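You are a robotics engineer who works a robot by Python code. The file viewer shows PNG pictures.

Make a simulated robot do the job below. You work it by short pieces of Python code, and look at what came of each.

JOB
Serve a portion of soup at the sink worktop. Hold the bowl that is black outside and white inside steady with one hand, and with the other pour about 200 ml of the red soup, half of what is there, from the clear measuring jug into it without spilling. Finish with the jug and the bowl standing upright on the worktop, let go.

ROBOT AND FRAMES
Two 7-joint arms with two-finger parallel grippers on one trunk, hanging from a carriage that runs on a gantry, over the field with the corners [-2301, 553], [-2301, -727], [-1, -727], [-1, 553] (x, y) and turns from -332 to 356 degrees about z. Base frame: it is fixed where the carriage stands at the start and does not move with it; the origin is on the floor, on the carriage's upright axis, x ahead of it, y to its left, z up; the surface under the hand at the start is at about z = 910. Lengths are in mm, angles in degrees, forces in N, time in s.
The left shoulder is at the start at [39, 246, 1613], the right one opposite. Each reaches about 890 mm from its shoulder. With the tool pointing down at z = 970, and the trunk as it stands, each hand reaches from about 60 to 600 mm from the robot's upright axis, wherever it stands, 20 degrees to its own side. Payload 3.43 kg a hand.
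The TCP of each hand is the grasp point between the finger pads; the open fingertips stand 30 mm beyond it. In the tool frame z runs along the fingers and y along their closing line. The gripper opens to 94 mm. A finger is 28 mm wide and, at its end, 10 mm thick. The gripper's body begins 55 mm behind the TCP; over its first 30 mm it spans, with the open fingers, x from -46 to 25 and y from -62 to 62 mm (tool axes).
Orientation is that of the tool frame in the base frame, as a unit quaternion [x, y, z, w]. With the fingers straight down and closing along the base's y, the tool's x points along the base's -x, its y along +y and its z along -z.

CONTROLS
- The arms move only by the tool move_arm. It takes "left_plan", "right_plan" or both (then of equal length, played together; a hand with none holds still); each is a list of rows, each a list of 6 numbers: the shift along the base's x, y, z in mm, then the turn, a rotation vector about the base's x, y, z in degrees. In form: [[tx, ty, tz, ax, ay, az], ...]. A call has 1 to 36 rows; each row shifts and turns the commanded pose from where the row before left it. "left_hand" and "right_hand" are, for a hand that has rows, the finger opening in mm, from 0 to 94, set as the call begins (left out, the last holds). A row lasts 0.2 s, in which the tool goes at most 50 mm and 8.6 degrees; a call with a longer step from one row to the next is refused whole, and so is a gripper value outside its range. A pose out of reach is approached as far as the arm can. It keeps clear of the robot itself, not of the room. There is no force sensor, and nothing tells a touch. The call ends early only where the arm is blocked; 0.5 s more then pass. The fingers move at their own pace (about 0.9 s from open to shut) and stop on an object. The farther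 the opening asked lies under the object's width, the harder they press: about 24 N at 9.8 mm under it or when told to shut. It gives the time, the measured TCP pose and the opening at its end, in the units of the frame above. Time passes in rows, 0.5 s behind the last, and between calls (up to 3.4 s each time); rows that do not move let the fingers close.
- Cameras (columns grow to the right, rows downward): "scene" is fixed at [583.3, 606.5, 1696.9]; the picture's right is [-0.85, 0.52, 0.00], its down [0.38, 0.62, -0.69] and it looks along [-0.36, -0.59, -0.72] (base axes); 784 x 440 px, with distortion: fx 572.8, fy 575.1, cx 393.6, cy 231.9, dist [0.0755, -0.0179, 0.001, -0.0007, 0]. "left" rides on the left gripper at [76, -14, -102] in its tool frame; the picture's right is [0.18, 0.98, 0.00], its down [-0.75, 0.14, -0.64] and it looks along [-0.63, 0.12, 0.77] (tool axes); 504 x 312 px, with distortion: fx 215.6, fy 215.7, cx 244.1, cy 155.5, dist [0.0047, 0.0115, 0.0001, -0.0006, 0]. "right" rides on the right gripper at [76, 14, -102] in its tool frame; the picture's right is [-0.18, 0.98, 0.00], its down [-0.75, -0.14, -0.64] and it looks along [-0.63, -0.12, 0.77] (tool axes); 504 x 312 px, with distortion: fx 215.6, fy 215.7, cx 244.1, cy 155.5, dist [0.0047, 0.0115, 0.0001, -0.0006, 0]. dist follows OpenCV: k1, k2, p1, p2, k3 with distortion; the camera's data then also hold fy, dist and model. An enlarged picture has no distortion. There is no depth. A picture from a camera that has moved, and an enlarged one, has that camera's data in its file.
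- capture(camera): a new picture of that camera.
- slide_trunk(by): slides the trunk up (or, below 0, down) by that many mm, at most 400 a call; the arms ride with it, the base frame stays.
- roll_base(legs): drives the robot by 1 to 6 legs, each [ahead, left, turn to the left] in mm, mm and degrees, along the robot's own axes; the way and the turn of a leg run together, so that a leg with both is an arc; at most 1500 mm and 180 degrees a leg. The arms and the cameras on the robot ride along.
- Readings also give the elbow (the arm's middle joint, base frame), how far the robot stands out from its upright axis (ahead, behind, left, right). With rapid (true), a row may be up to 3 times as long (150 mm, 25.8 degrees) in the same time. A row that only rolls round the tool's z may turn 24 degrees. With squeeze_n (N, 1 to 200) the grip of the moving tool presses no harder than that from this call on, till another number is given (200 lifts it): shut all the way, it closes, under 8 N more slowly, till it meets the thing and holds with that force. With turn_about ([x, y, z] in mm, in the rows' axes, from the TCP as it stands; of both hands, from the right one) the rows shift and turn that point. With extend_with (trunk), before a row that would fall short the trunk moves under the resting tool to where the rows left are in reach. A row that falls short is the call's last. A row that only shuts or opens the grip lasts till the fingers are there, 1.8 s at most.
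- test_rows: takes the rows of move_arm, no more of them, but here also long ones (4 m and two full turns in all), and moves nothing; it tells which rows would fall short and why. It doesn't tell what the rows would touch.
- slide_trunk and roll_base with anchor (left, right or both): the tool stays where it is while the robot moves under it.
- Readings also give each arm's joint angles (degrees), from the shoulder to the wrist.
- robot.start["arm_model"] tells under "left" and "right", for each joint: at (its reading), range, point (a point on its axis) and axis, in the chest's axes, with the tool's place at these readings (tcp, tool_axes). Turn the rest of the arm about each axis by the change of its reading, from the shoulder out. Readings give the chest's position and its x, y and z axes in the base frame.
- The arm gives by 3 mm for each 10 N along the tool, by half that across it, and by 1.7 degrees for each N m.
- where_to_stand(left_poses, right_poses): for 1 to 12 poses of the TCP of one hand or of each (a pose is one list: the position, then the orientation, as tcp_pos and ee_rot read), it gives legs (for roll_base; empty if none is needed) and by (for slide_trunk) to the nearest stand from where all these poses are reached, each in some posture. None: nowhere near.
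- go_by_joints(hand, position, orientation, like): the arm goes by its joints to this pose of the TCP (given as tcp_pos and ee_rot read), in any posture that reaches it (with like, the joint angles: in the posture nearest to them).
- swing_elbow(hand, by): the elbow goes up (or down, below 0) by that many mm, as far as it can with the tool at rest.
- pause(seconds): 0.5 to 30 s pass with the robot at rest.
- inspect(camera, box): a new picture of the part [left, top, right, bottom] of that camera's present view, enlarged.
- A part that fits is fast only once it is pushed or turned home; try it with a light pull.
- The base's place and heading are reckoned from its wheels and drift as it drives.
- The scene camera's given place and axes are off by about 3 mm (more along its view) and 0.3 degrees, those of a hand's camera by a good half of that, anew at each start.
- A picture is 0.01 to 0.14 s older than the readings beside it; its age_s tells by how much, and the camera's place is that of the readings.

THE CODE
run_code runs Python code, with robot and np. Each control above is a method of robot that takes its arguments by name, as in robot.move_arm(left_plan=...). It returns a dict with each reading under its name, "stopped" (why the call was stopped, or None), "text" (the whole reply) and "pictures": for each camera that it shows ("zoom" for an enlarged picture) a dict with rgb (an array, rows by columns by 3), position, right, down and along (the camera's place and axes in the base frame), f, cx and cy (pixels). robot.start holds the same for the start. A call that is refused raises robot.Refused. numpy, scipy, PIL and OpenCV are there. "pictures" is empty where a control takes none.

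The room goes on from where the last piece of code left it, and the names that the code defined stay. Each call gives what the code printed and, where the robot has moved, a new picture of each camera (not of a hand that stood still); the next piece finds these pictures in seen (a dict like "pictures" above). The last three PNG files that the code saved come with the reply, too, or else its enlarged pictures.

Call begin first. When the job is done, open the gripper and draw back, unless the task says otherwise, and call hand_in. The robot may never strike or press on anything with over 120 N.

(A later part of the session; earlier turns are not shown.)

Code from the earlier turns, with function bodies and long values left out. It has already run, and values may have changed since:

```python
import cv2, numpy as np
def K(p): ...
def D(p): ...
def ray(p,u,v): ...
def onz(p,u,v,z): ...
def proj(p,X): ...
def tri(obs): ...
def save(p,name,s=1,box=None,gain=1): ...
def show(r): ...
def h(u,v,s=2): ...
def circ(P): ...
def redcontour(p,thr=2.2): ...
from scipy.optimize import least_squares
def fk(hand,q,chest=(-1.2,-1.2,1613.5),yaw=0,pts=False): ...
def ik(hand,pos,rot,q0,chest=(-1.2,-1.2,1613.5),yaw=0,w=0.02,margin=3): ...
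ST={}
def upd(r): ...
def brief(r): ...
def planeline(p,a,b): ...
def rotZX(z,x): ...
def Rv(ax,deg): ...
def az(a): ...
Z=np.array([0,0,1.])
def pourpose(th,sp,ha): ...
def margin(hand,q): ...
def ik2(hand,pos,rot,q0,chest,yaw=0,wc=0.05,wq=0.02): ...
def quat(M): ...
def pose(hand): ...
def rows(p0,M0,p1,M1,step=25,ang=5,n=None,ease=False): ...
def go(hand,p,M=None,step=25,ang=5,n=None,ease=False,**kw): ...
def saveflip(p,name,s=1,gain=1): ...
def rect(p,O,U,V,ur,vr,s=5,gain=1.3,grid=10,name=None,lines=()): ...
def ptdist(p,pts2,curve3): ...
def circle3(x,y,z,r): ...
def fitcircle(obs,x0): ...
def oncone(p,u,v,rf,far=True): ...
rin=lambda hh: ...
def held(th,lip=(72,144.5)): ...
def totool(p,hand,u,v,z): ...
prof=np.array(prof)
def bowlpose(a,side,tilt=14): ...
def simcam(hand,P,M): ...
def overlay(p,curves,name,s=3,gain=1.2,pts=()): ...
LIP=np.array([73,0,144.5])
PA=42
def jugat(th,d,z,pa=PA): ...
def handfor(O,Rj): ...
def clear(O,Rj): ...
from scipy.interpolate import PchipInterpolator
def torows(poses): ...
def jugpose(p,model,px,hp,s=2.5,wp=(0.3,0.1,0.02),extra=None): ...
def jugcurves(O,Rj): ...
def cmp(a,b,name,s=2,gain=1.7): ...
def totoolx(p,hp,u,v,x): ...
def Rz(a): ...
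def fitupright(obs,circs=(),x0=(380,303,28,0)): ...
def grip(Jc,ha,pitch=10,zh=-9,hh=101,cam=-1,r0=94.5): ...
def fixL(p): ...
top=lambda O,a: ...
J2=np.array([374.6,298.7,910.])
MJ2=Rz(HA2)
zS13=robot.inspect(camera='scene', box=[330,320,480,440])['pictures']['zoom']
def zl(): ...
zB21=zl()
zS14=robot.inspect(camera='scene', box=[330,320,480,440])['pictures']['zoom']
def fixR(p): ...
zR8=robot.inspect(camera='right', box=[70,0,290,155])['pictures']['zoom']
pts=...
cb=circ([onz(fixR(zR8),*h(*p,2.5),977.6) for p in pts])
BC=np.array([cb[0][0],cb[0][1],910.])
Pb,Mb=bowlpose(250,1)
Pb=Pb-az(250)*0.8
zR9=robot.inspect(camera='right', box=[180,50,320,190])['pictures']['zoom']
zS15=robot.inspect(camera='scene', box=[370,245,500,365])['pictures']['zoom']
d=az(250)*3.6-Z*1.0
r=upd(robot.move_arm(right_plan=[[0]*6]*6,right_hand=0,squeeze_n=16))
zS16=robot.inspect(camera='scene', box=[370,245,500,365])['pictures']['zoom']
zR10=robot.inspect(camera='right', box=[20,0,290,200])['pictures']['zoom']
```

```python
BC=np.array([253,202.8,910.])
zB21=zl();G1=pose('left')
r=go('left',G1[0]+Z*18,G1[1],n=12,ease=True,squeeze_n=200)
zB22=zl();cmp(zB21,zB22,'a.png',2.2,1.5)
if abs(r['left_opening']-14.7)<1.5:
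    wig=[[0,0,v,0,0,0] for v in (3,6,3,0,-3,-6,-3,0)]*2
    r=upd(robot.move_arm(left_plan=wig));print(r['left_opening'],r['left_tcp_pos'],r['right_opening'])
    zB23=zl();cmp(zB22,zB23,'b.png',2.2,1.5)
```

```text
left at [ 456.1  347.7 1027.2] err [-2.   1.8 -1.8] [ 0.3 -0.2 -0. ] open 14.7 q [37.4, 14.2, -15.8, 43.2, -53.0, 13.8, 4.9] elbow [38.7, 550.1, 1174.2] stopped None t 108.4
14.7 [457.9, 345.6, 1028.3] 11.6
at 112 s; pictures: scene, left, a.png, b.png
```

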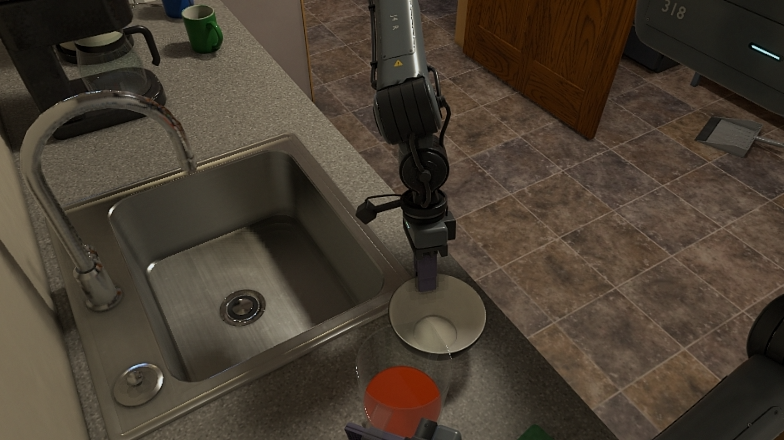

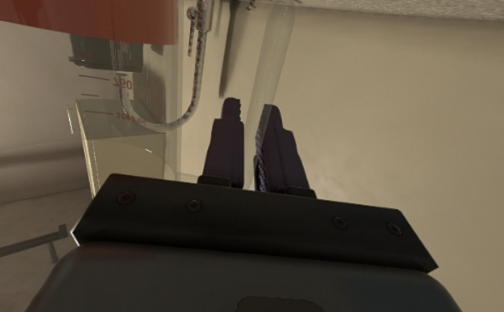

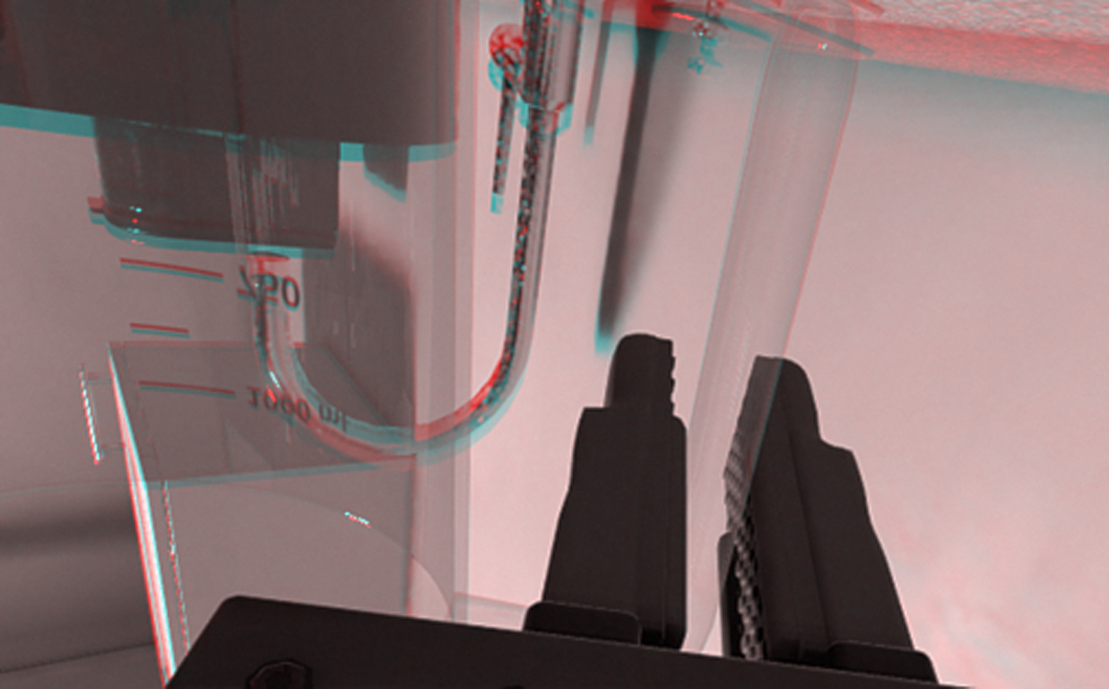

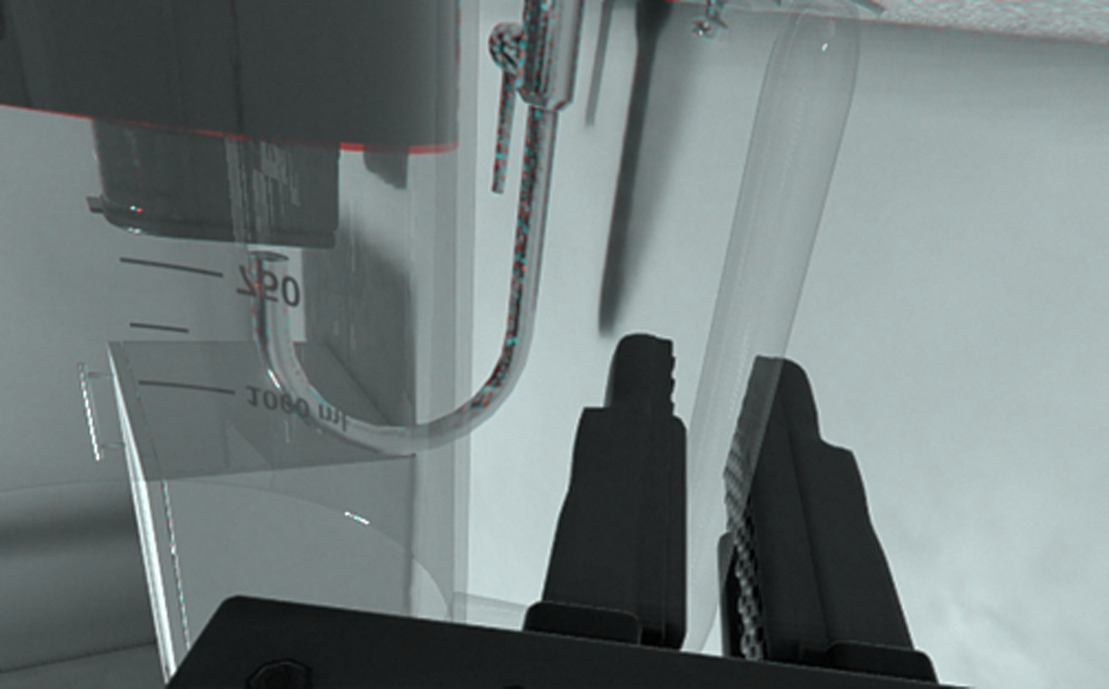

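```python
J2b=J2+az(35)*0.8
JinH=(G1[1].T@(J2b-G1[0]),G1[1].T@MJ2)
def jugnow():
    P,M=pose('left');return P+M@JinH[0],M@JinH[1]
def state():
    O,Rj=jugnow();L=O+Rj@LIP;X=Rj[:,0]
    th=np.degrees(np.arctan2(-Rj[2,0],Rj[2,2]));pa=np.degrees(np.arctan2(Rj[0,1],-Rj[1,1]))
    print('tilt %.1f roll %.1f heading %.1f'%(th,np.degrees(np.arcsin(Rj[2,1])),pa),'lip',L.round(1),'from bowl centre along/side',((L-BC)@az(PA)).round(1),((L-BC)@az(PA+90)).round(1),{k:round(v) for k,v in clear(O,Rj).items()},'open',ST['left_opening'],ST['right_opening'])
    return th
state()
PATH=[(0,78,1100),(15,60,1080),(30,38,1054),(42,22,1032),(50,16,1021),(56,16,1015),(64,16,1012),(70,16,1012)]
PP=np.array(PATH,float);fP=PchipInterpolator(PP[:,0],PP[:,1:])
def at(th): return handfor(*jugat(th,*fP(th)))
for th in range(0,71,7):
    O_,R_=jugat(th,*fP(th));P_,M_=handfor(O_,R_)
    print(th,P_.round(),{k:round(v) for k,v in clear(O_,R_).items()},'cam',(P_+M_@[76,-14,-102]).round(),'wrist',(P_-190*M_[:,2]).round())
print(robot.test_rows(left_plan=torows([pose('left')]+[at(t) for t in range(0,71,7)]))['text'])
```

```text
tilt 0.4 roll -0.1 heading 35.1 lip [ 315.2  256.6 1070.6] from bowl centre along/side 82.2 -1.6 {'rim': 26, 'top': 16, 'rhand': 114, 'rcam': 151} open 14.7 11.6
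0 [ 442.  360. 1056.] {'rim': 24, 'top': 46, 'rhand': 118, 'rcam': 154} cam [354. 434. 999.] wrist [ 318.  501. 1088.]
7 [ 439.  358. 1069.] {'rim': 30, 'top': 41, 'rhand': 109, 'rcam': 145} cam [ 357.  436. 1010.] wrist [ 312.  496. 1100.]
14 [ 433.  353. 1080.] {'rim': 32, 'top': 37, 'rhand': 99, 'rcam': 136} cam [ 357.  436. 1021.] wrist [ 304.  488. 1111.]
21 [ 425.  346. 1090.] {'rim': 30, 'top': 34, 'rhand': 87, 'rcam': 127} cam [ 354.  434. 1031.] wrist [ 293.  478. 1120.]
28 [ 415.  336. 1098.] {'rim': 26, 'top': 31, 'rhand': 76, 'rcam': 117} cam [ 349.  429. 1040.] wrist [ 280.  466. 1127.]
35 [ 403.  325. 1105.] {'rim': 20, 'top': 30, 'rhand': 66, 'rcam': 109} cam [ 342.  423. 1049.] wrist [ 265.  453. 1132.]
42 [ 390.  314. 1112.] {'rim': 15, 'top': 30, 'rhand': 59, 'rcam': 103} cam [ 334.  416. 1059.] wrist [ 250.  439. 1137.]
49 [ 377.  302. 1120.] {'rim': 12, 'top': 35, 'rhand': 56, 'rcam': 98} cam [ 326.  409. 1071.] wrist [ 235.  426. 1143.]
56 [ 368.  294. 1130.] {'rim': 15, 'top': 44, 'rhand': 57, 'rcam': 95} cam [ 321.  404. 1085.] wrist [ 223.  416. 1149.]
63 [ 356.  284. 1142.] {'rim': 21, 'top': 57, 'rhand': 55, 'rcam': 92} cam [ 313.  397. 1102.] wrist [ 211.  404. 1158.]
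70 [ 344.  272. 1155.] {'rim': 28, 'top': 74, 'rhand': 52, 'rcam': 87} cam [ 304.  389. 1120.] wrist [ 197.  392. 1167.]
every row is in reach
at 112 s; pictures: scene
```

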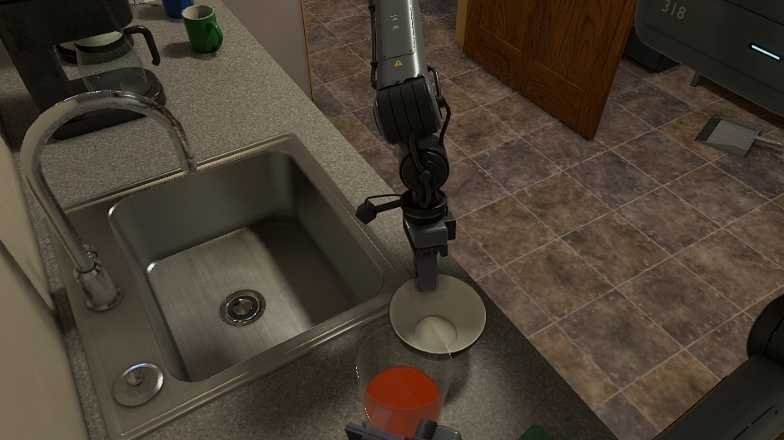

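```python
def tilt(t0,t1,n,ease=True):
    s=np.linspace(0,1,n+1)
    if ease: s=(1-np.cos(np.pi*s))/2
    r=upd(robot.move_arm(left_plan=torows([at(t0+(t1-t0)*a) for a in s])))
    print('stopped',r['stopped'],'t',r['time_s'],'q',r['left_joint angles'],'elbow',r['left_elbow'],'right',r['right_tcp_pos'],'chest',r['chest position']);state();return r
r=go('left',*at(0),n=12,ease=True);state()
r=tilt(0,25,20)
zB24=zl();cmp(zB23,zB24,'a.png',2,1.5)
if abs(r['left_opening']-14.7)<0.6:
    r=tilt(25,42,20)
    r=upd(robot.pause(seconds=1.5))
    zB25=zl();cmp(zB23,zB25,'a.png',2,1.5)
    zR11=robot.inspect(camera='right', box=[0,0,290,200])['pictures']['zoom']
    O,Rj=jugnow()
    overlay(fixR(zR11),jugcurves(O,Rj)[:2],'b.png',2.5,gain=1.3)
    zS17=robot.inspect(camera='scene', box=[340,260,520,420])['pictures']['zoom'];save(zS17,'c.png',1.8,gain=1.8)
```

```text
left at [ 441.9  362.4 1055.3] err [ 0.2  2.1 -1.2] [-0.  -0.1  0.2] open 14.6 q [25.6, 14.5, -8.1, 65.1, -47.9, 3.0, 12.8] elbow [-16.5, 556.7, 1138.8] stopped None t 114.3
tilt 0.1 roll 0.1 heading 42.2 lip [ 311.4  256.7 1098.6] from bowl centre along/side 79.4 1.0 {'rim': 26, 'top': 44, 'rhand': 120, 'rcam': 155} open 14.6 11.6
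stopped None t 118.5 q [18.7, 15.8, -11.1, 82.5, -39.1, -4.2, -3.3] elbow [-51.2, 561.2, 1117.7] right [225.8, 129.9, 985.4] chest [-227.8, 229.5, 1418.6]
tilt 24.9 roll 0.0 heading 42.4 lip [ 287.9  233.8 1062.5] from bowl centre along/side 46.7 -0.3 {'rim': 29, 'top': 31, 'rhand': 81, 'rcam': 122} open 14.0 11.6
at 118 s; pictures: scene, left, a.png
```

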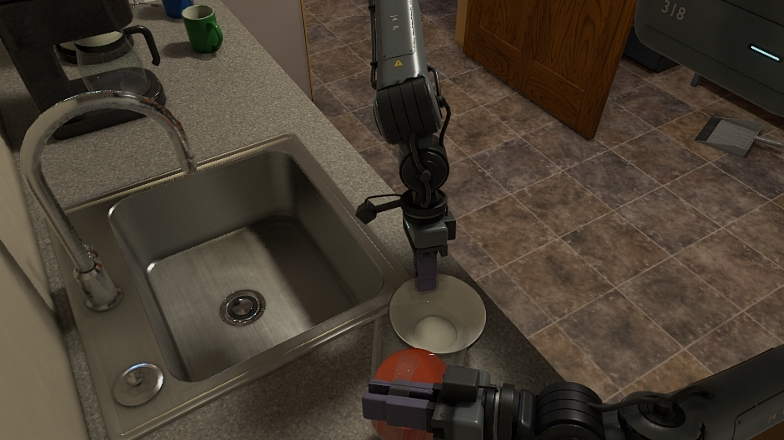

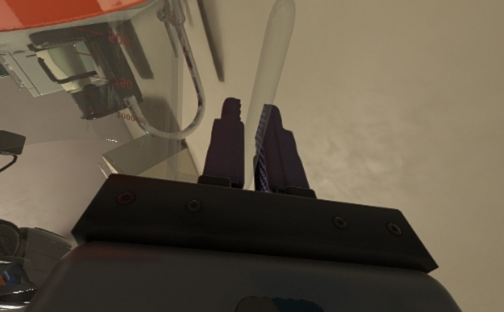

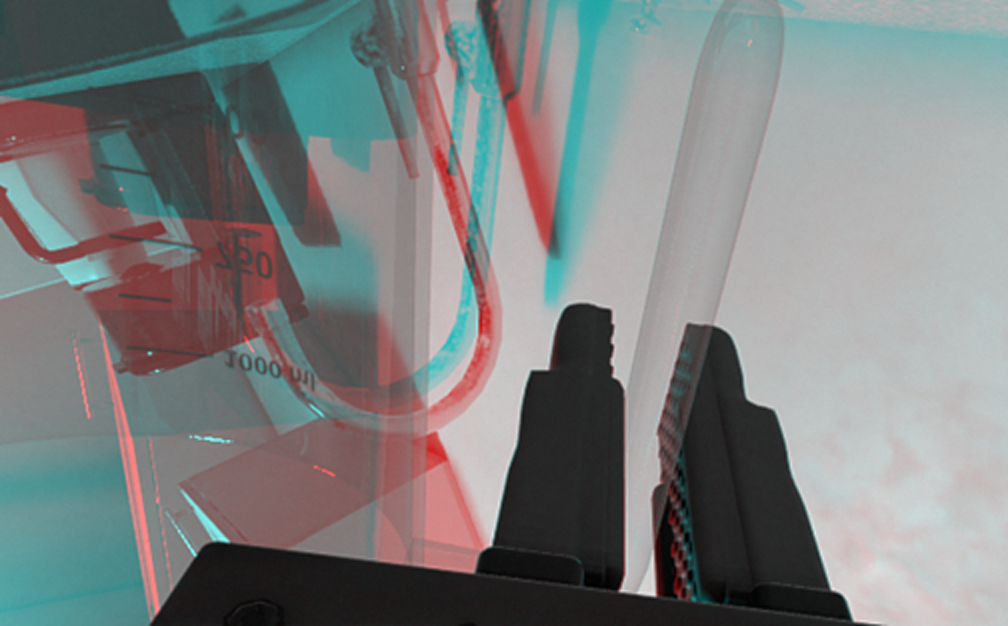

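```python
r=tilt(25,42,20)
r=upd(robot.pause(seconds=1.5))
zB25=zl();cmp(zB23,zB25,'a.png',2,1.5)
def zr(): return robot.inspect(camera='right', box=[0,0,290,200])['pictures']['zoom']
def zsn(): return robot.inspect(camera='scene', box=[340,260,520,420])['pictures']['zoom']
zR11=zr()
O,Rj=jugnow()
overlay(fixR(zR11),jugcurves(O,Rj)[:2],'b.png',2.5,gain=1.3)
zS17=zsn();save(zS17,'c.png',1.8,gain=1.8)
```

```text
stopped None t 123.0 q [13.6, 16.9, -15.6, 92.9, -31.0, -7.9, -17.2] elbow [-80.3, 567.6, 1108.7] right [225.8, 129.9, 985.4] chest [-227.8, 229.5, 1418.6]
tilt 41.8 roll 0.0 heading 41.8 lip [ 268.3  219.5 1032. ] from bowl centre along/side 22.6 2.2 {'rim': 15, 'top': 30, 'rhand': 61, 'rcam': 104} open 14.0 11.6
at 125 s; pictures: scene, left, a.png, b.png, c.png
```

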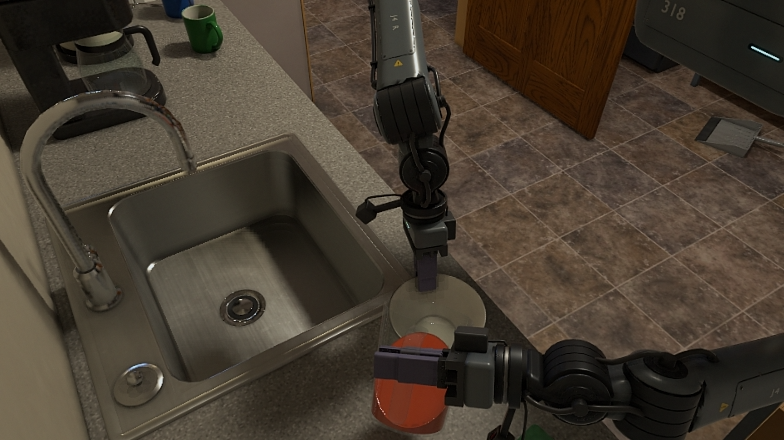

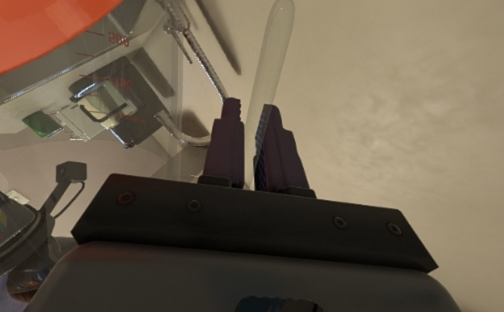

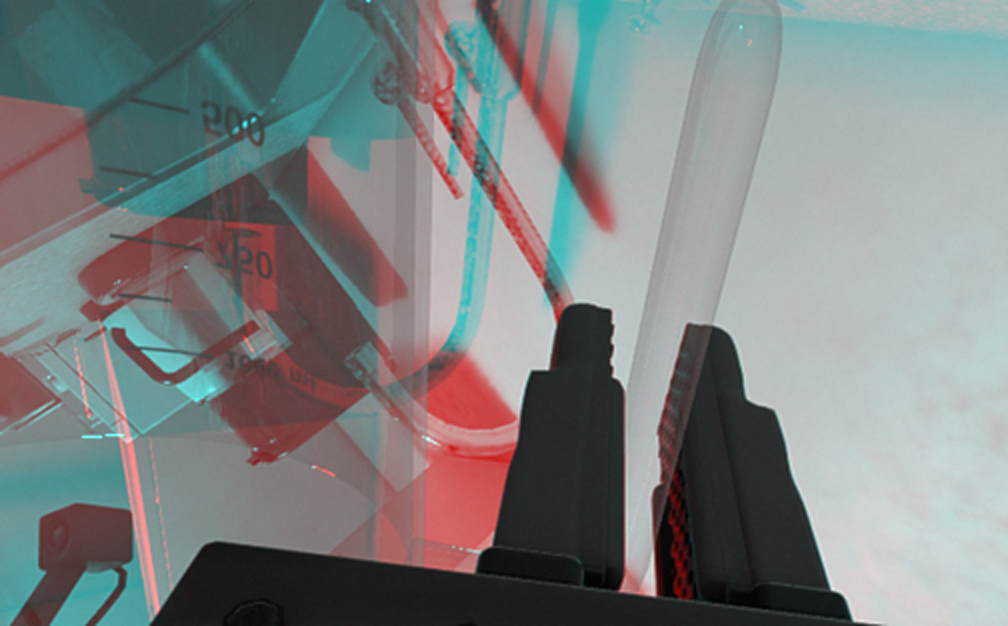

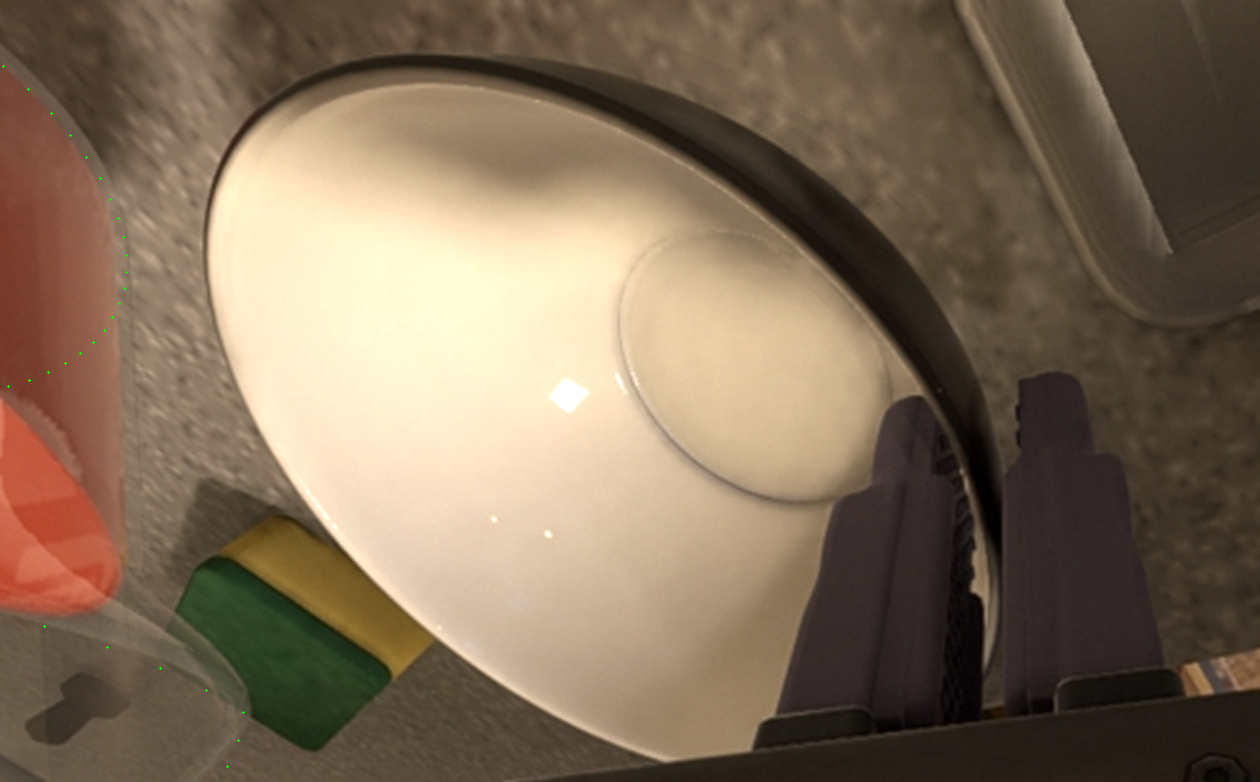

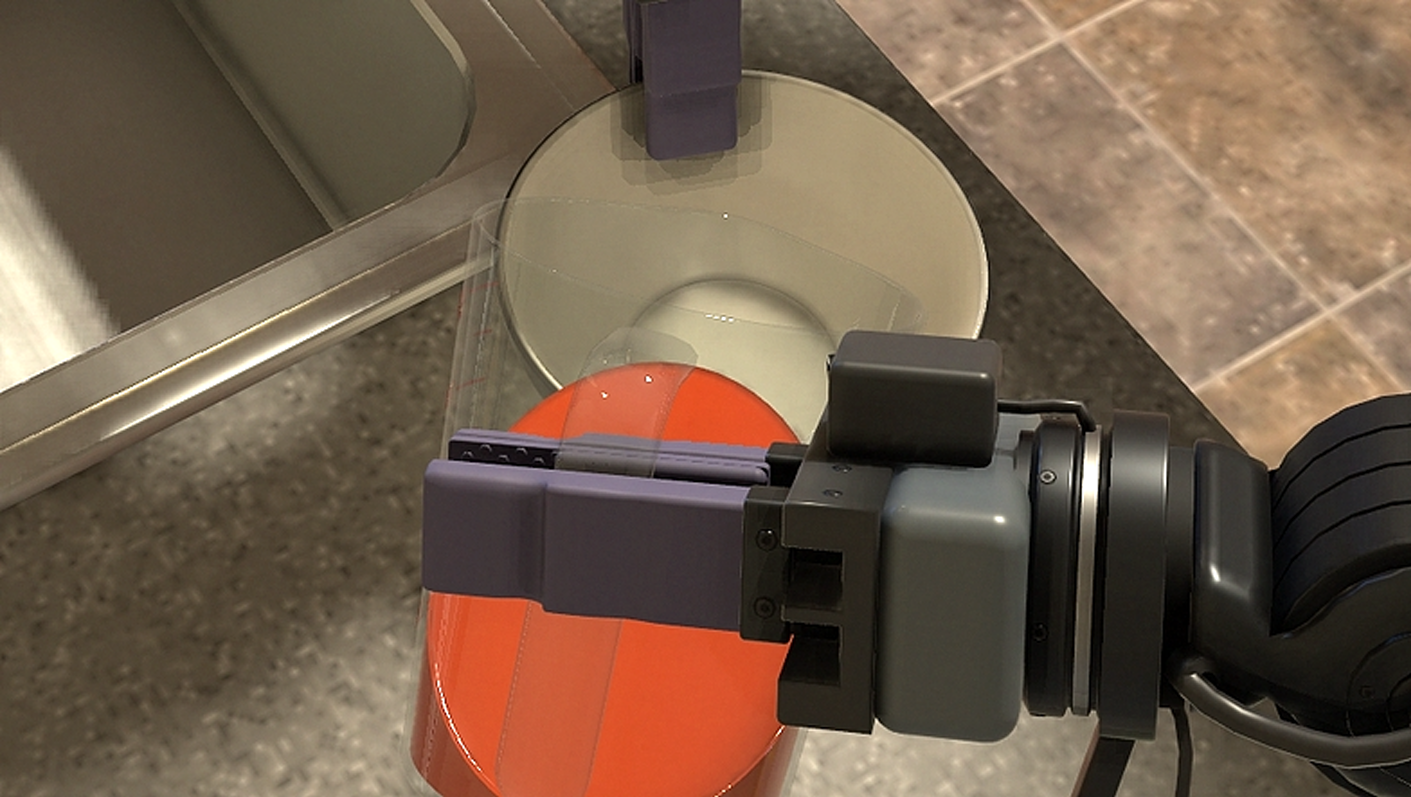

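```python
r=tilt(42,50,14)
r=upd(robot.pause(seconds=1))
zR12=zr();O,Rj=jugnow()
overlay(fixR(zR12),jugcurves(O,Rj)[:2],'b.png',2.5,gain=1.3,pts=[O+Rj@LIP,np.r_[(O+Rj@LIP)[:2],920]])
zS18=zsn();save(zS18,'c.png',1.5,gain=1.8)
```

```text
stopped None t 127.8 q [11.8, 17.4, -18.0, 97.1, -27.0, -9.8, -24.3] elbow [-90.5, 567.6, 1106.5] right [225.8, 129.9, 985.4] chest [-227.8, 229.5, 1418.6]
tilt 49.8 roll 0.0 heading 42.0 lip [ 264.3  214.9 1020.3] from bowl centre along/side 16.5 1.4 {'rim': 12, 'top': 35, 'rhand': 57, 'rcam': 99} open 14.0 11.6
at 129 s; pictures: scene, left, b.png, c.png
```

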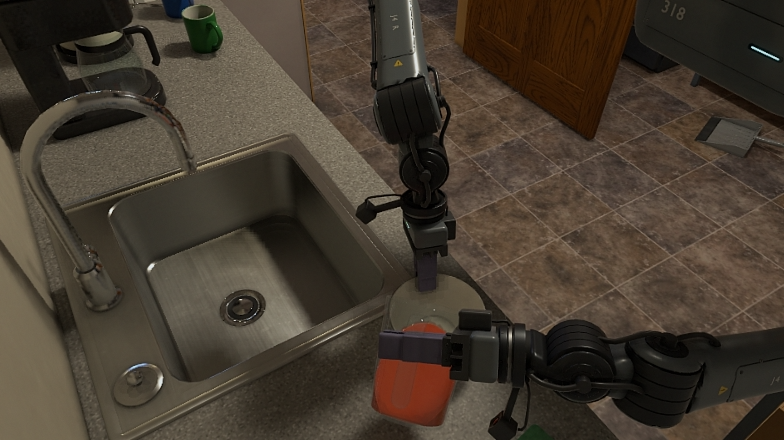

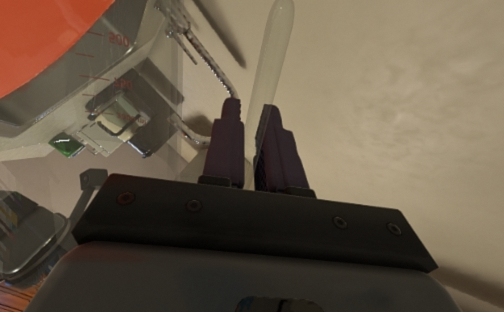

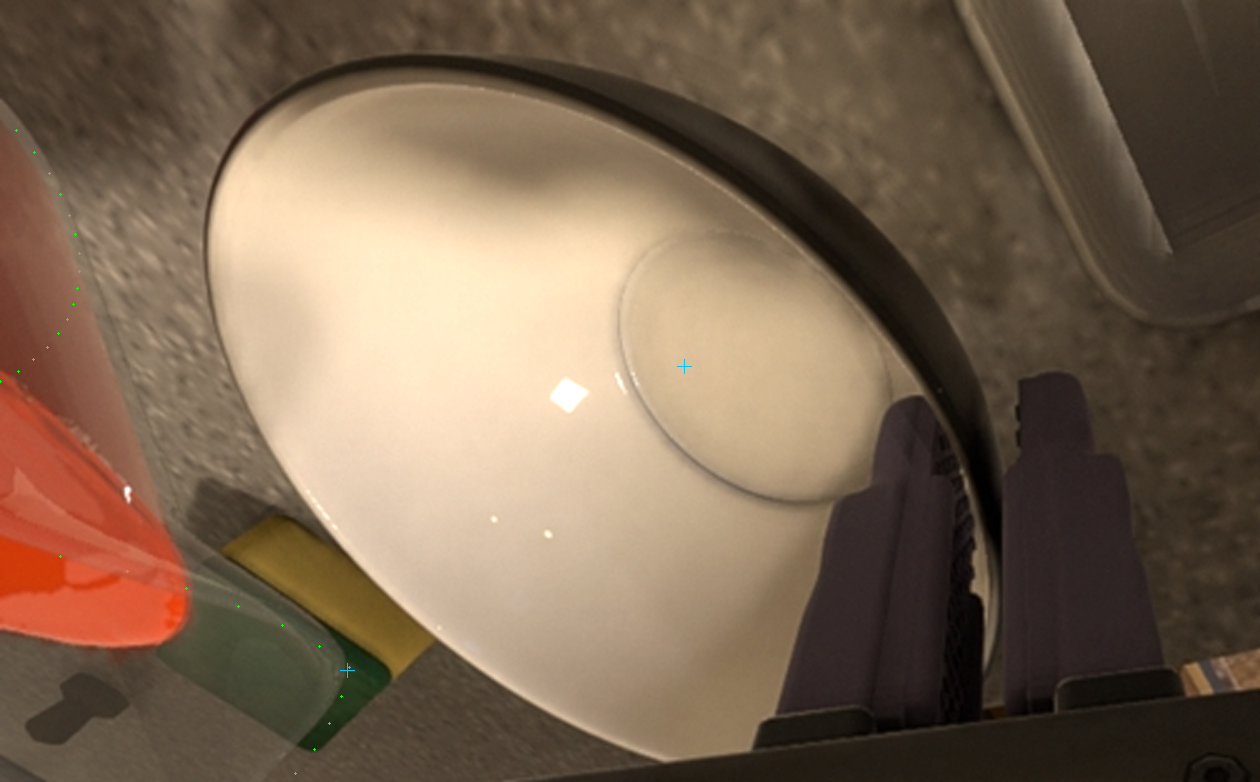

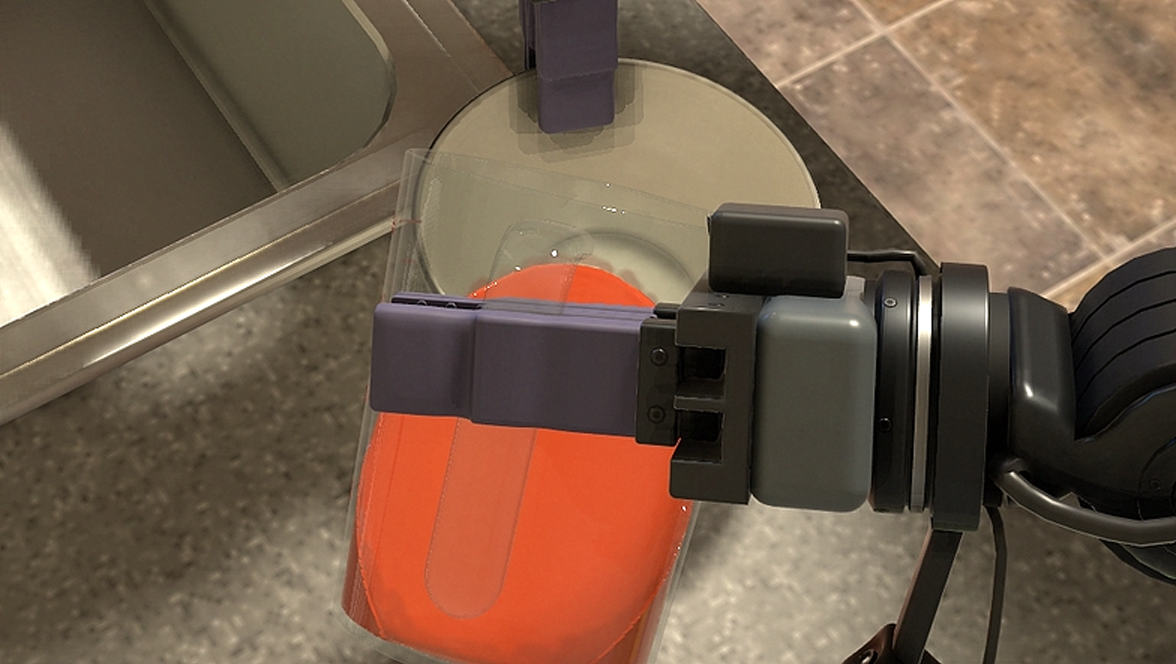

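```python
r=tilt(50,57,12)
zR13=zr();O,Rj=jugnow()
overlay(fixR(zR13),[],'a.png',2.2,gain=1.3,pts=[O+Rj@LIP,np.r_[(O+Rj@LIP)[:2],920]])
r=upd(robot.pause(seconds=1.5))
zR14=zr();save(zR14,'b.png',2.2,gain=1.3)
zS19=zsn();save(zS19,'c.png',1.5,gain=1.8)
```

```text
stopped None t 131.6 q [10.6, 18.0, -20.0, 100.7, -23.6, -11.6, -30.5] elbow [-97.8, 570.1, 1106.7] right [225.8, 129.9, 985.4] chest [-227.8, 229.5, 1418.6]
tilt 56.8 roll -0.1 heading 42.1 lip [ 264.8  215.  1013.9] from bowl centre along/side 16.9 1.1 {'rim': 15, 'top': 44, 'rhand': 58, 'rcam': 97} open 14.0 11.6
at 135 s; pictures: scene, left, a.png, b.png, c.png
```

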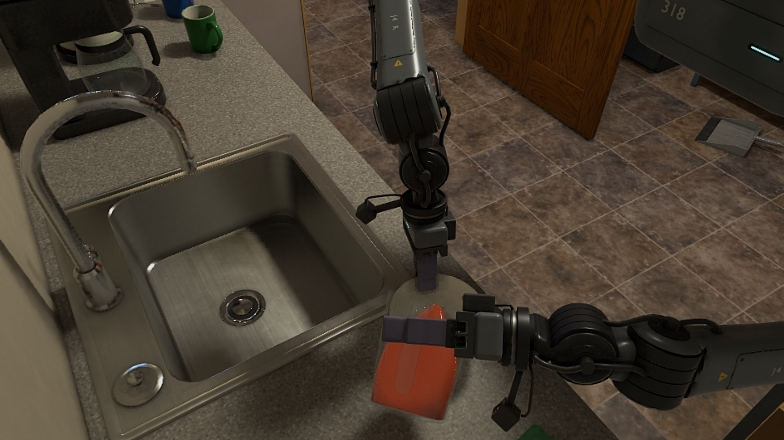

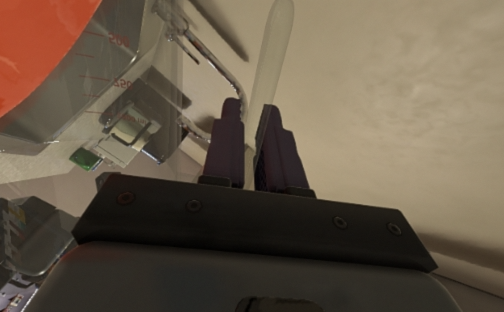

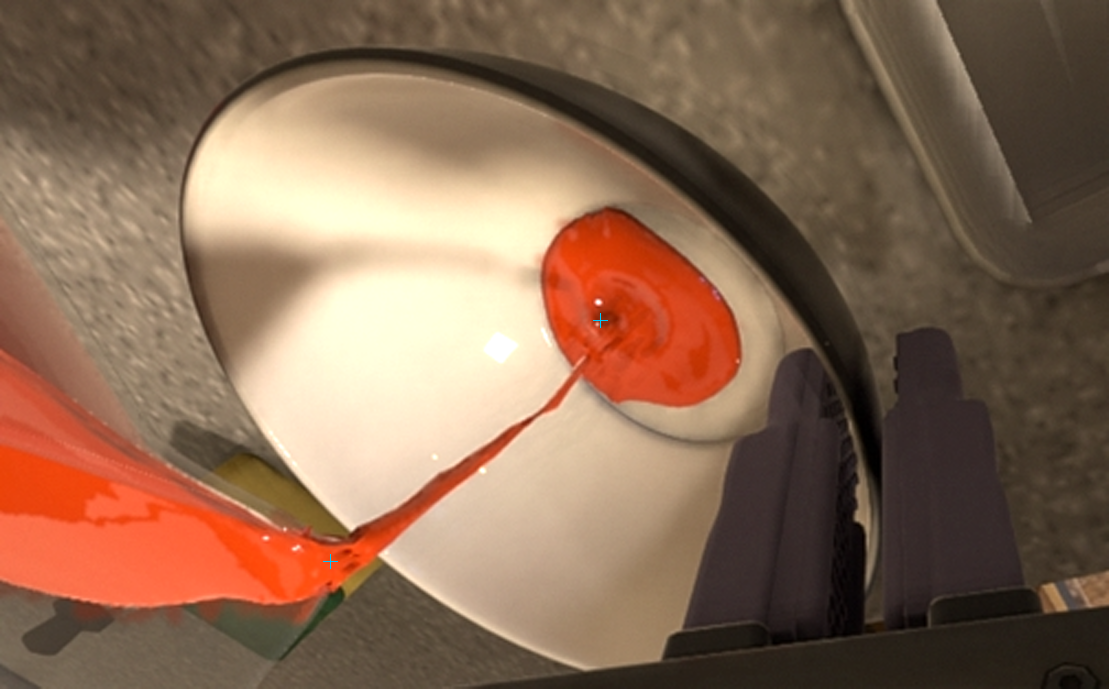

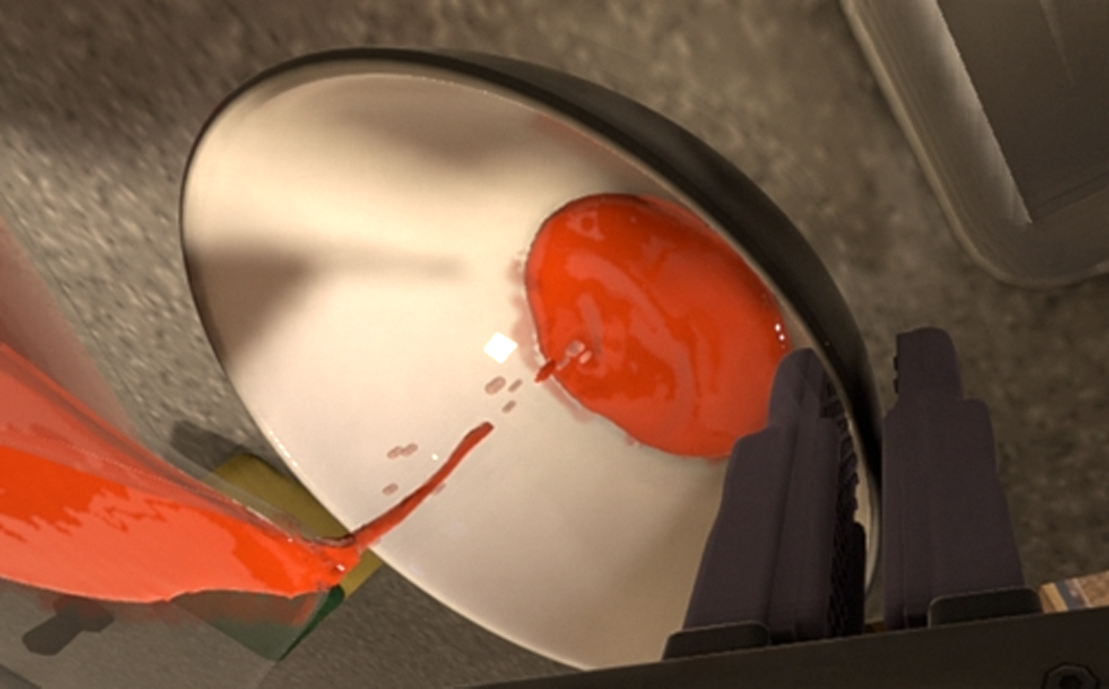

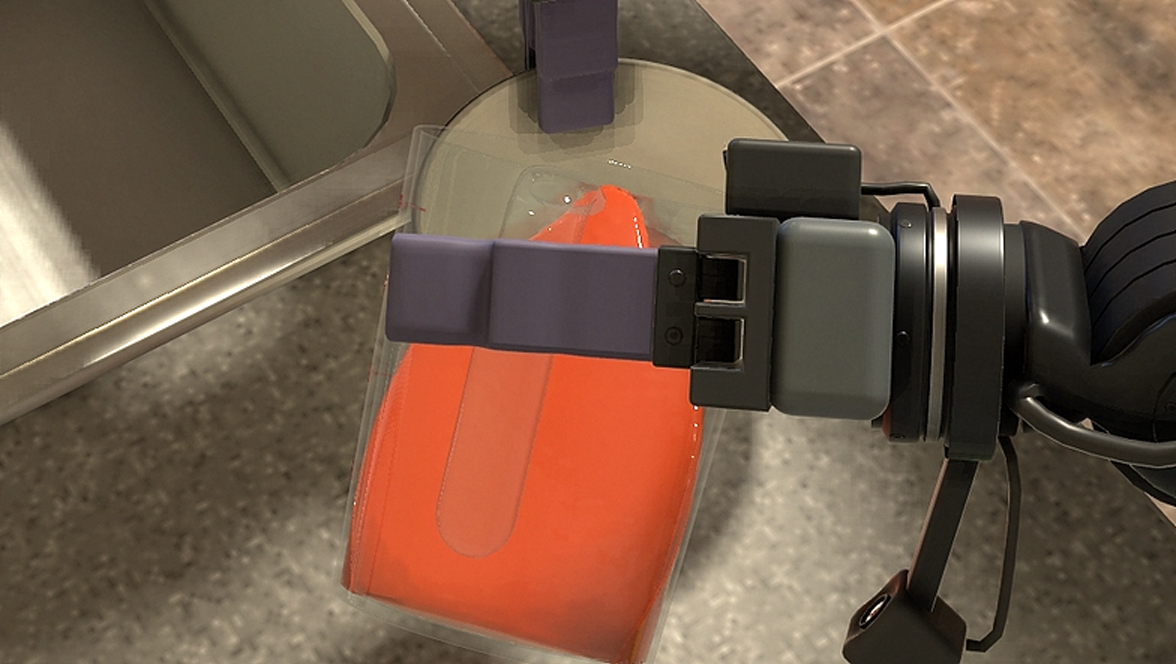

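```python
PATH2=[(0,78,1100),(15,60,1080),(30,36,1056),(42,16,1038),(50,6,1028),(57,3,1018),(62,2,1012),(66,2,1008),(72,2,1006)]
PP=np.array(PATH2,float);fP2=PchipInterpolator(PP[:,0],PP[:,1:])
print([(t,round(clear(*jugat(t,*fP2(t)))['rim']),round(clear(*jugat(t,*fP2(t)))['rhand'])) for t in (30,42,46,50,54,57,60,62,64,66,70)])
n=14;s=(1-np.cos(np.pi*np.linspace(0,1,n+1)))/2
ps=[]
for i,a in enumerate(s):
    th=57+5*a;b=(1-np.cos(np.pi*min(1,i/9)))/2
    ps.append(handfor(*jugat(th,*((1-b)*fP(th)+b*fP2(th)))))
fP=fP2
r=upd(robot.move_arm(left_plan=torows(ps)));state()
zR15=zr();save(zR15,'a.png',2.2,gain=1.3)
r=upd(robot.pause(seconds=2.5))
zR16=zr();save(zR16,'b.png',2.2,gain=1.3)
```

```text
[(30, 24, 71), (42, 15, 53), (46, 13, 48), (50, 13, 45), (54, 13, 44), (57, 13, 43), (60, 13, 43), (62, 14, 43), (64, 14, 43), (66, 16, 42), (70, 19, 41)]
tilt 62.1 roll -0.2 heading 42.1 lip [ 253.9  206.4 1010. ] from bowl centre along/side 3.1 2.1 {'rim': 13, 'top': 53, 'rhand': 45, 'rcam': 83} open 14.0 11.6
at 146 s; pictures: scene, left, a.png, b.png
```

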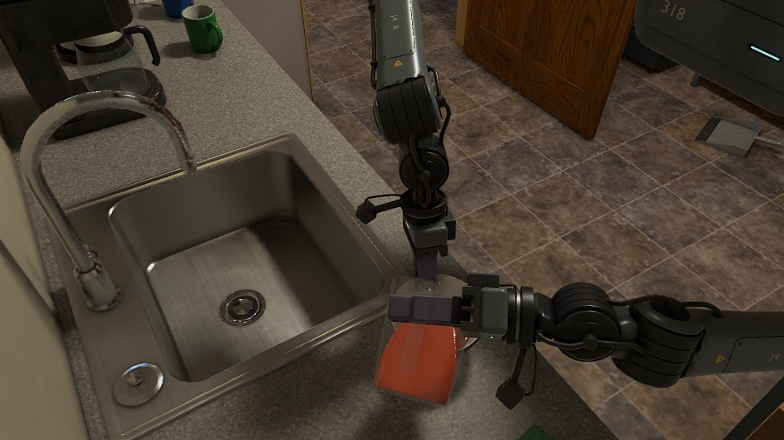

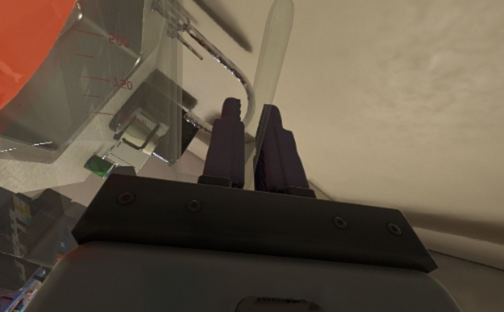

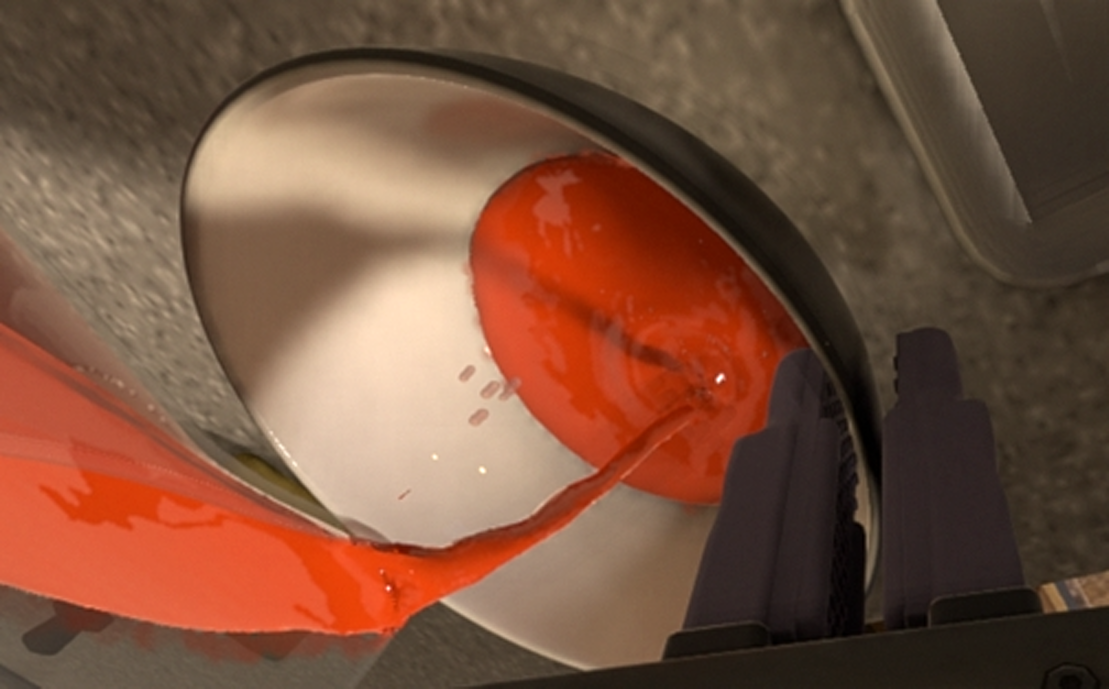

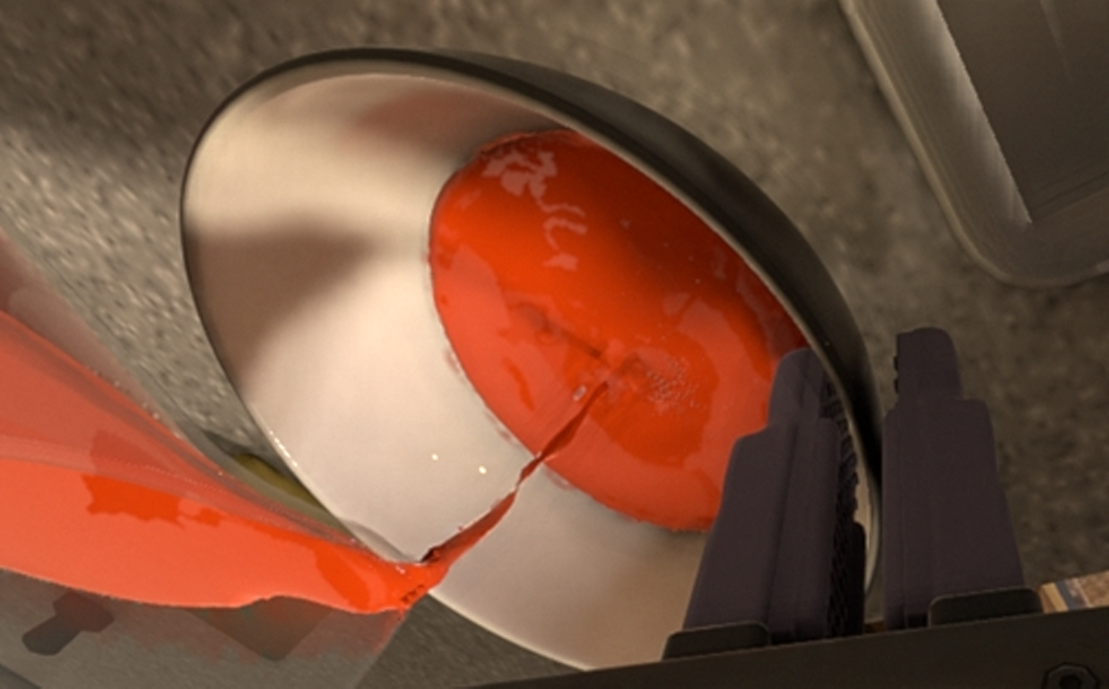

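```python
rimpts=[(205,255),(225,160),(290,92),(400,68),(520,80),(650,132),(780,220),(900,350),(670,762),(520,690),(380,578),(270,445),(222,340)]
cR=fixR(zR12)
cb=circ([onz(cR,*h(*p,2.5),977.6) for p in rimpts]);print('rim',cb)
BCm=np.array([cb[0][0],cb[0][1]])
fl=[(619,320),(640,262),(700,232),(635,392),(690,462),(760,498),(820,503)]
def level(c,px,s):
    px=np.array([h(u,v,s) for u,v in px])
    f=lambda x:ptdist(c,px,circle3(BCm[0],BCm[1],910+x[0],x[1]))
    so=least_squares(f,[25,50],diff_step=1e-4);return so.x.round(1),np.sqrt(np.mean(so.fun**2)).round(2)
print('floor',level(cR,fl,2.5))
print('57',level(cR,[(525,280),(545,220),(610,194),(545,355),(600,415),(690,457)],2.2))
print('62a',level(cR,[(470,255),(495,192),(570,156),(485,340),(530,415),(640,490),(700,506)],2.2))
print('62b',level(cR,[(429,245),(450,178),(530,132),(445,335),(490,410),(580,490),(690,531)],2.2))
# outer profile from the side view, less the wall
po=prof.copy();po[:,0]-=3.0;print(po.round(1))
zR17=zr();save(zR17,'a.png',2.2,gain=1.3)
```

```text
rim (array([253.4, 200.6]), np.float64(73.0), np.float64(0.72))
floor (array([10.4, 33.7]), np.float64(0.53))
57 (array([12.9, 37.1]), np.float64(0.5))
62a (array([21.3, 47.2]), np.float64(0.94))
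62b (array([26.3, 53.7]), np.float64(0.51))
[[33.9 -0.8]
 [36.2  5.6]
 [45.7 12.9]
 [54.  21.7]
 [61.4 31.4]
 [67.3 41.9]
 [71.2 52.4]
 [73.9 63. ]
 [74.7 67.1]]
at 149 s; pictures: a.png
```

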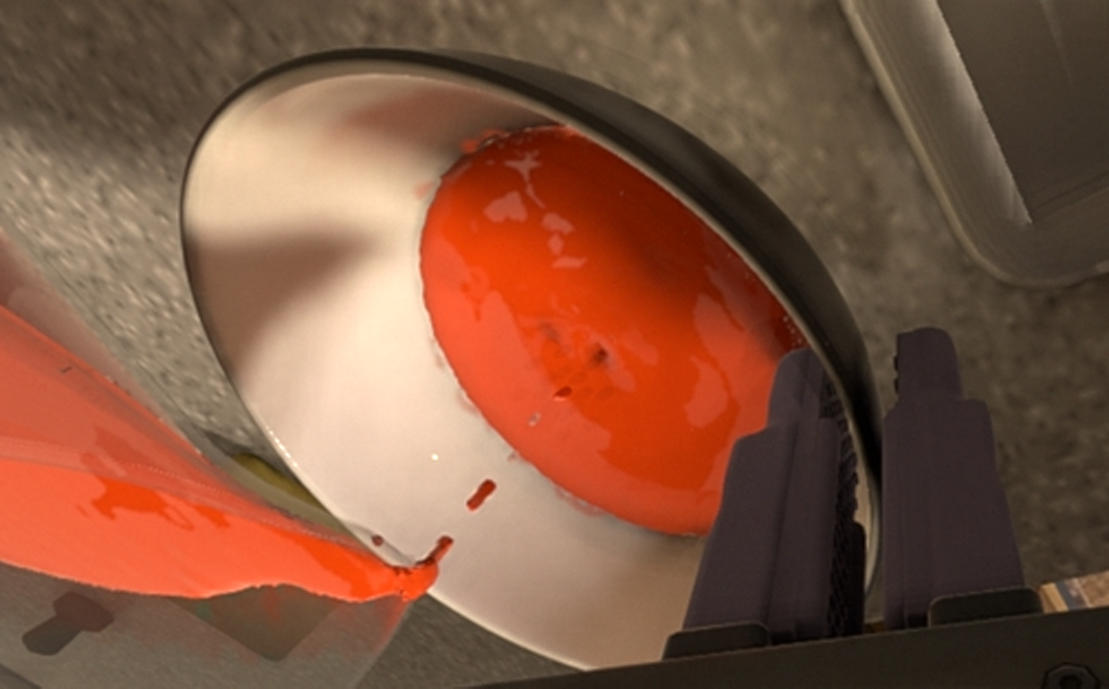

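```python
gx,gy,gz=np.meshgrid(np.arange(-60,60,1.)+.5,np.arange(-60,60,1.)+.5,np.arange(3,145,1.)+.5)
m=np.hypot(gx,gy)<rin(gz);VOX=np.c_[gx[m],gy[m],gz[m]]
def volat(O,Rj,z): return np.sum(O[2]+VOX@Rj[2]<z)/1000
def hitjug(c,O,Rj,u,v,far):
    d=Rj.T@ray(c,u,v);o=Rj.T@(c['position']-O);k=0.069;r0=rin(0)
    a=d[0]**2+d[1]**2-k*k*d[2]**2;b=o[0]*d[0]+o[1]*d[1]-k*d[2]*(r0+k*o[2]);cc=o[0]**2+o[1]**2-(r0+k*o[2])**2
    if b*b-a*cc<0: return np.full(3,np.nan)
    t=(-b+(1 if far else -1)*np.sqrt(b*b-a*cc))/a;return O+Rj@(o+t*d)
O,Rj=jugnow()
for uv,far in (((0,562),1),((100,585),1),((190,598),1),((0,305),0),((100,378),0),((200,452),0)):
    X=hitjug(fixR(zR17),O,Rj,*h(*uv,2.2),far);print('R',X.round(1),volat(O,Rj,X[2]))
def leftedge(c,O,Rj):
    im=c['rgb'].astype(float);m=((im[...,0]>2.0*im[...,1])&(im[...,0]>70)).astype(np.uint8)
    m=cv2.morphologyEx(m,cv2.MORPH_OPEN,np.ones((3,3),np.uint8))
    cs=max(cv2.findContours(m,cv2.RETR_EXTERNAL,cv2.CHAIN_APPROX_NONE)[0],key=len)[:,0]
    cs=cs[(cs[:,0]>3)&(cs[:,1]>3)]
    return np.array([hitjug(c,O,Rj,u+.3,v+.3,1) for u,v in cs[::max(1,len(cs)//10)]])
BL=robot.capture(camera='left')['pictures']['left']
X=leftedge(fixL(BL),O,Rj);print(X.round(1));print([round(volat(O,Rj,z)) for z in X[:,2]])
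print('lip z',(O+Rj@LIP)[2])
```

```text
R [ 296.3  307.5 1015.9] 235.523
R [ 281.9  286.5 1015.3] 228.484
R [ 270.9  263.  1015.3] 229.25
R [ 320.1  224.5 1010.5] 179.034
R [ 305.9  223.2 1010.3] 176.835
R [nan nan nan] 0.0
[[ 305.8  214.6 1016.4]
 [ 312.2  215.9 1016.4]
 [ 318.5  217.7 1016.3]
 [ 325.   219.6 1016.5]
 [ 331.2  222.  1016.7]
 [ 337.1  224.6 1016.7]
 [ 342.8  227.5 1016.9]
 [ 348.1  230.5 1016.9]
 [ 353.3  233.6 1016.9]
 [ 358.3  236.7 1017.1]
 [ 362.8  239.9 1017. ]]
[242, 241, 240, 243, 245, 245, 247, 247, 247, 249, 248]
lip z 1010.6693198860629
at 153 s; pictures: none, as the robot has not moved
```

```python
Ct=np.array([[0.1834,0.983,0],[-0.7537,0.1406,-0.6421],[-0.6312,0.1178,0.7666]])
def jugfromcam(c):
    Cb=np.array([c['right'],c['down'],c['along']]);M=Cb.T@Ct;P=c['position']-M@[76,-14,-102]
    return P+M@JinH[0],M@JinH[1]
for nm,c in (('0',zB23),('25',zB24),('42',zB25),('62',BL)):
    O_,R_=jugfromcam(c);X=leftedge(fixL(c),O_,R_)
    print(nm,round(np.degrees(np.arccos(R_[2,2])),1),X[:,2].round(1),[round(volat(O_,R_,z)) for z in X[:,2]])
import os;print(sorted(os.listdir('.'))[-45:])
```

```text
Traceback (most recent call last):
  File "code66", line 7, in <module>
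    O_,R_=jugfromcam(c);X=leftedge(fixL(c),O_,R_)
                          ~~~~~~~~^^^^^^^^^^^^^^^
  File "code65", line 16, in leftedge
    cs=max(cv2.findContours(m,cv2.RETR_EXTERNAL,cv2.CHAIN_APPROX_NONE)[0],key=len)[:,0]
       ~~~^^^^^^^^^^^^^^^^^^^^^^^^^^^^^^^^^^^^^^^^^^^^^^^^^^^^^^^^^^^^^^^^^^^^^^^^
ValueError: max() iterable argument is empty
at 153 s; pictures: none, as the robot has not moved
```

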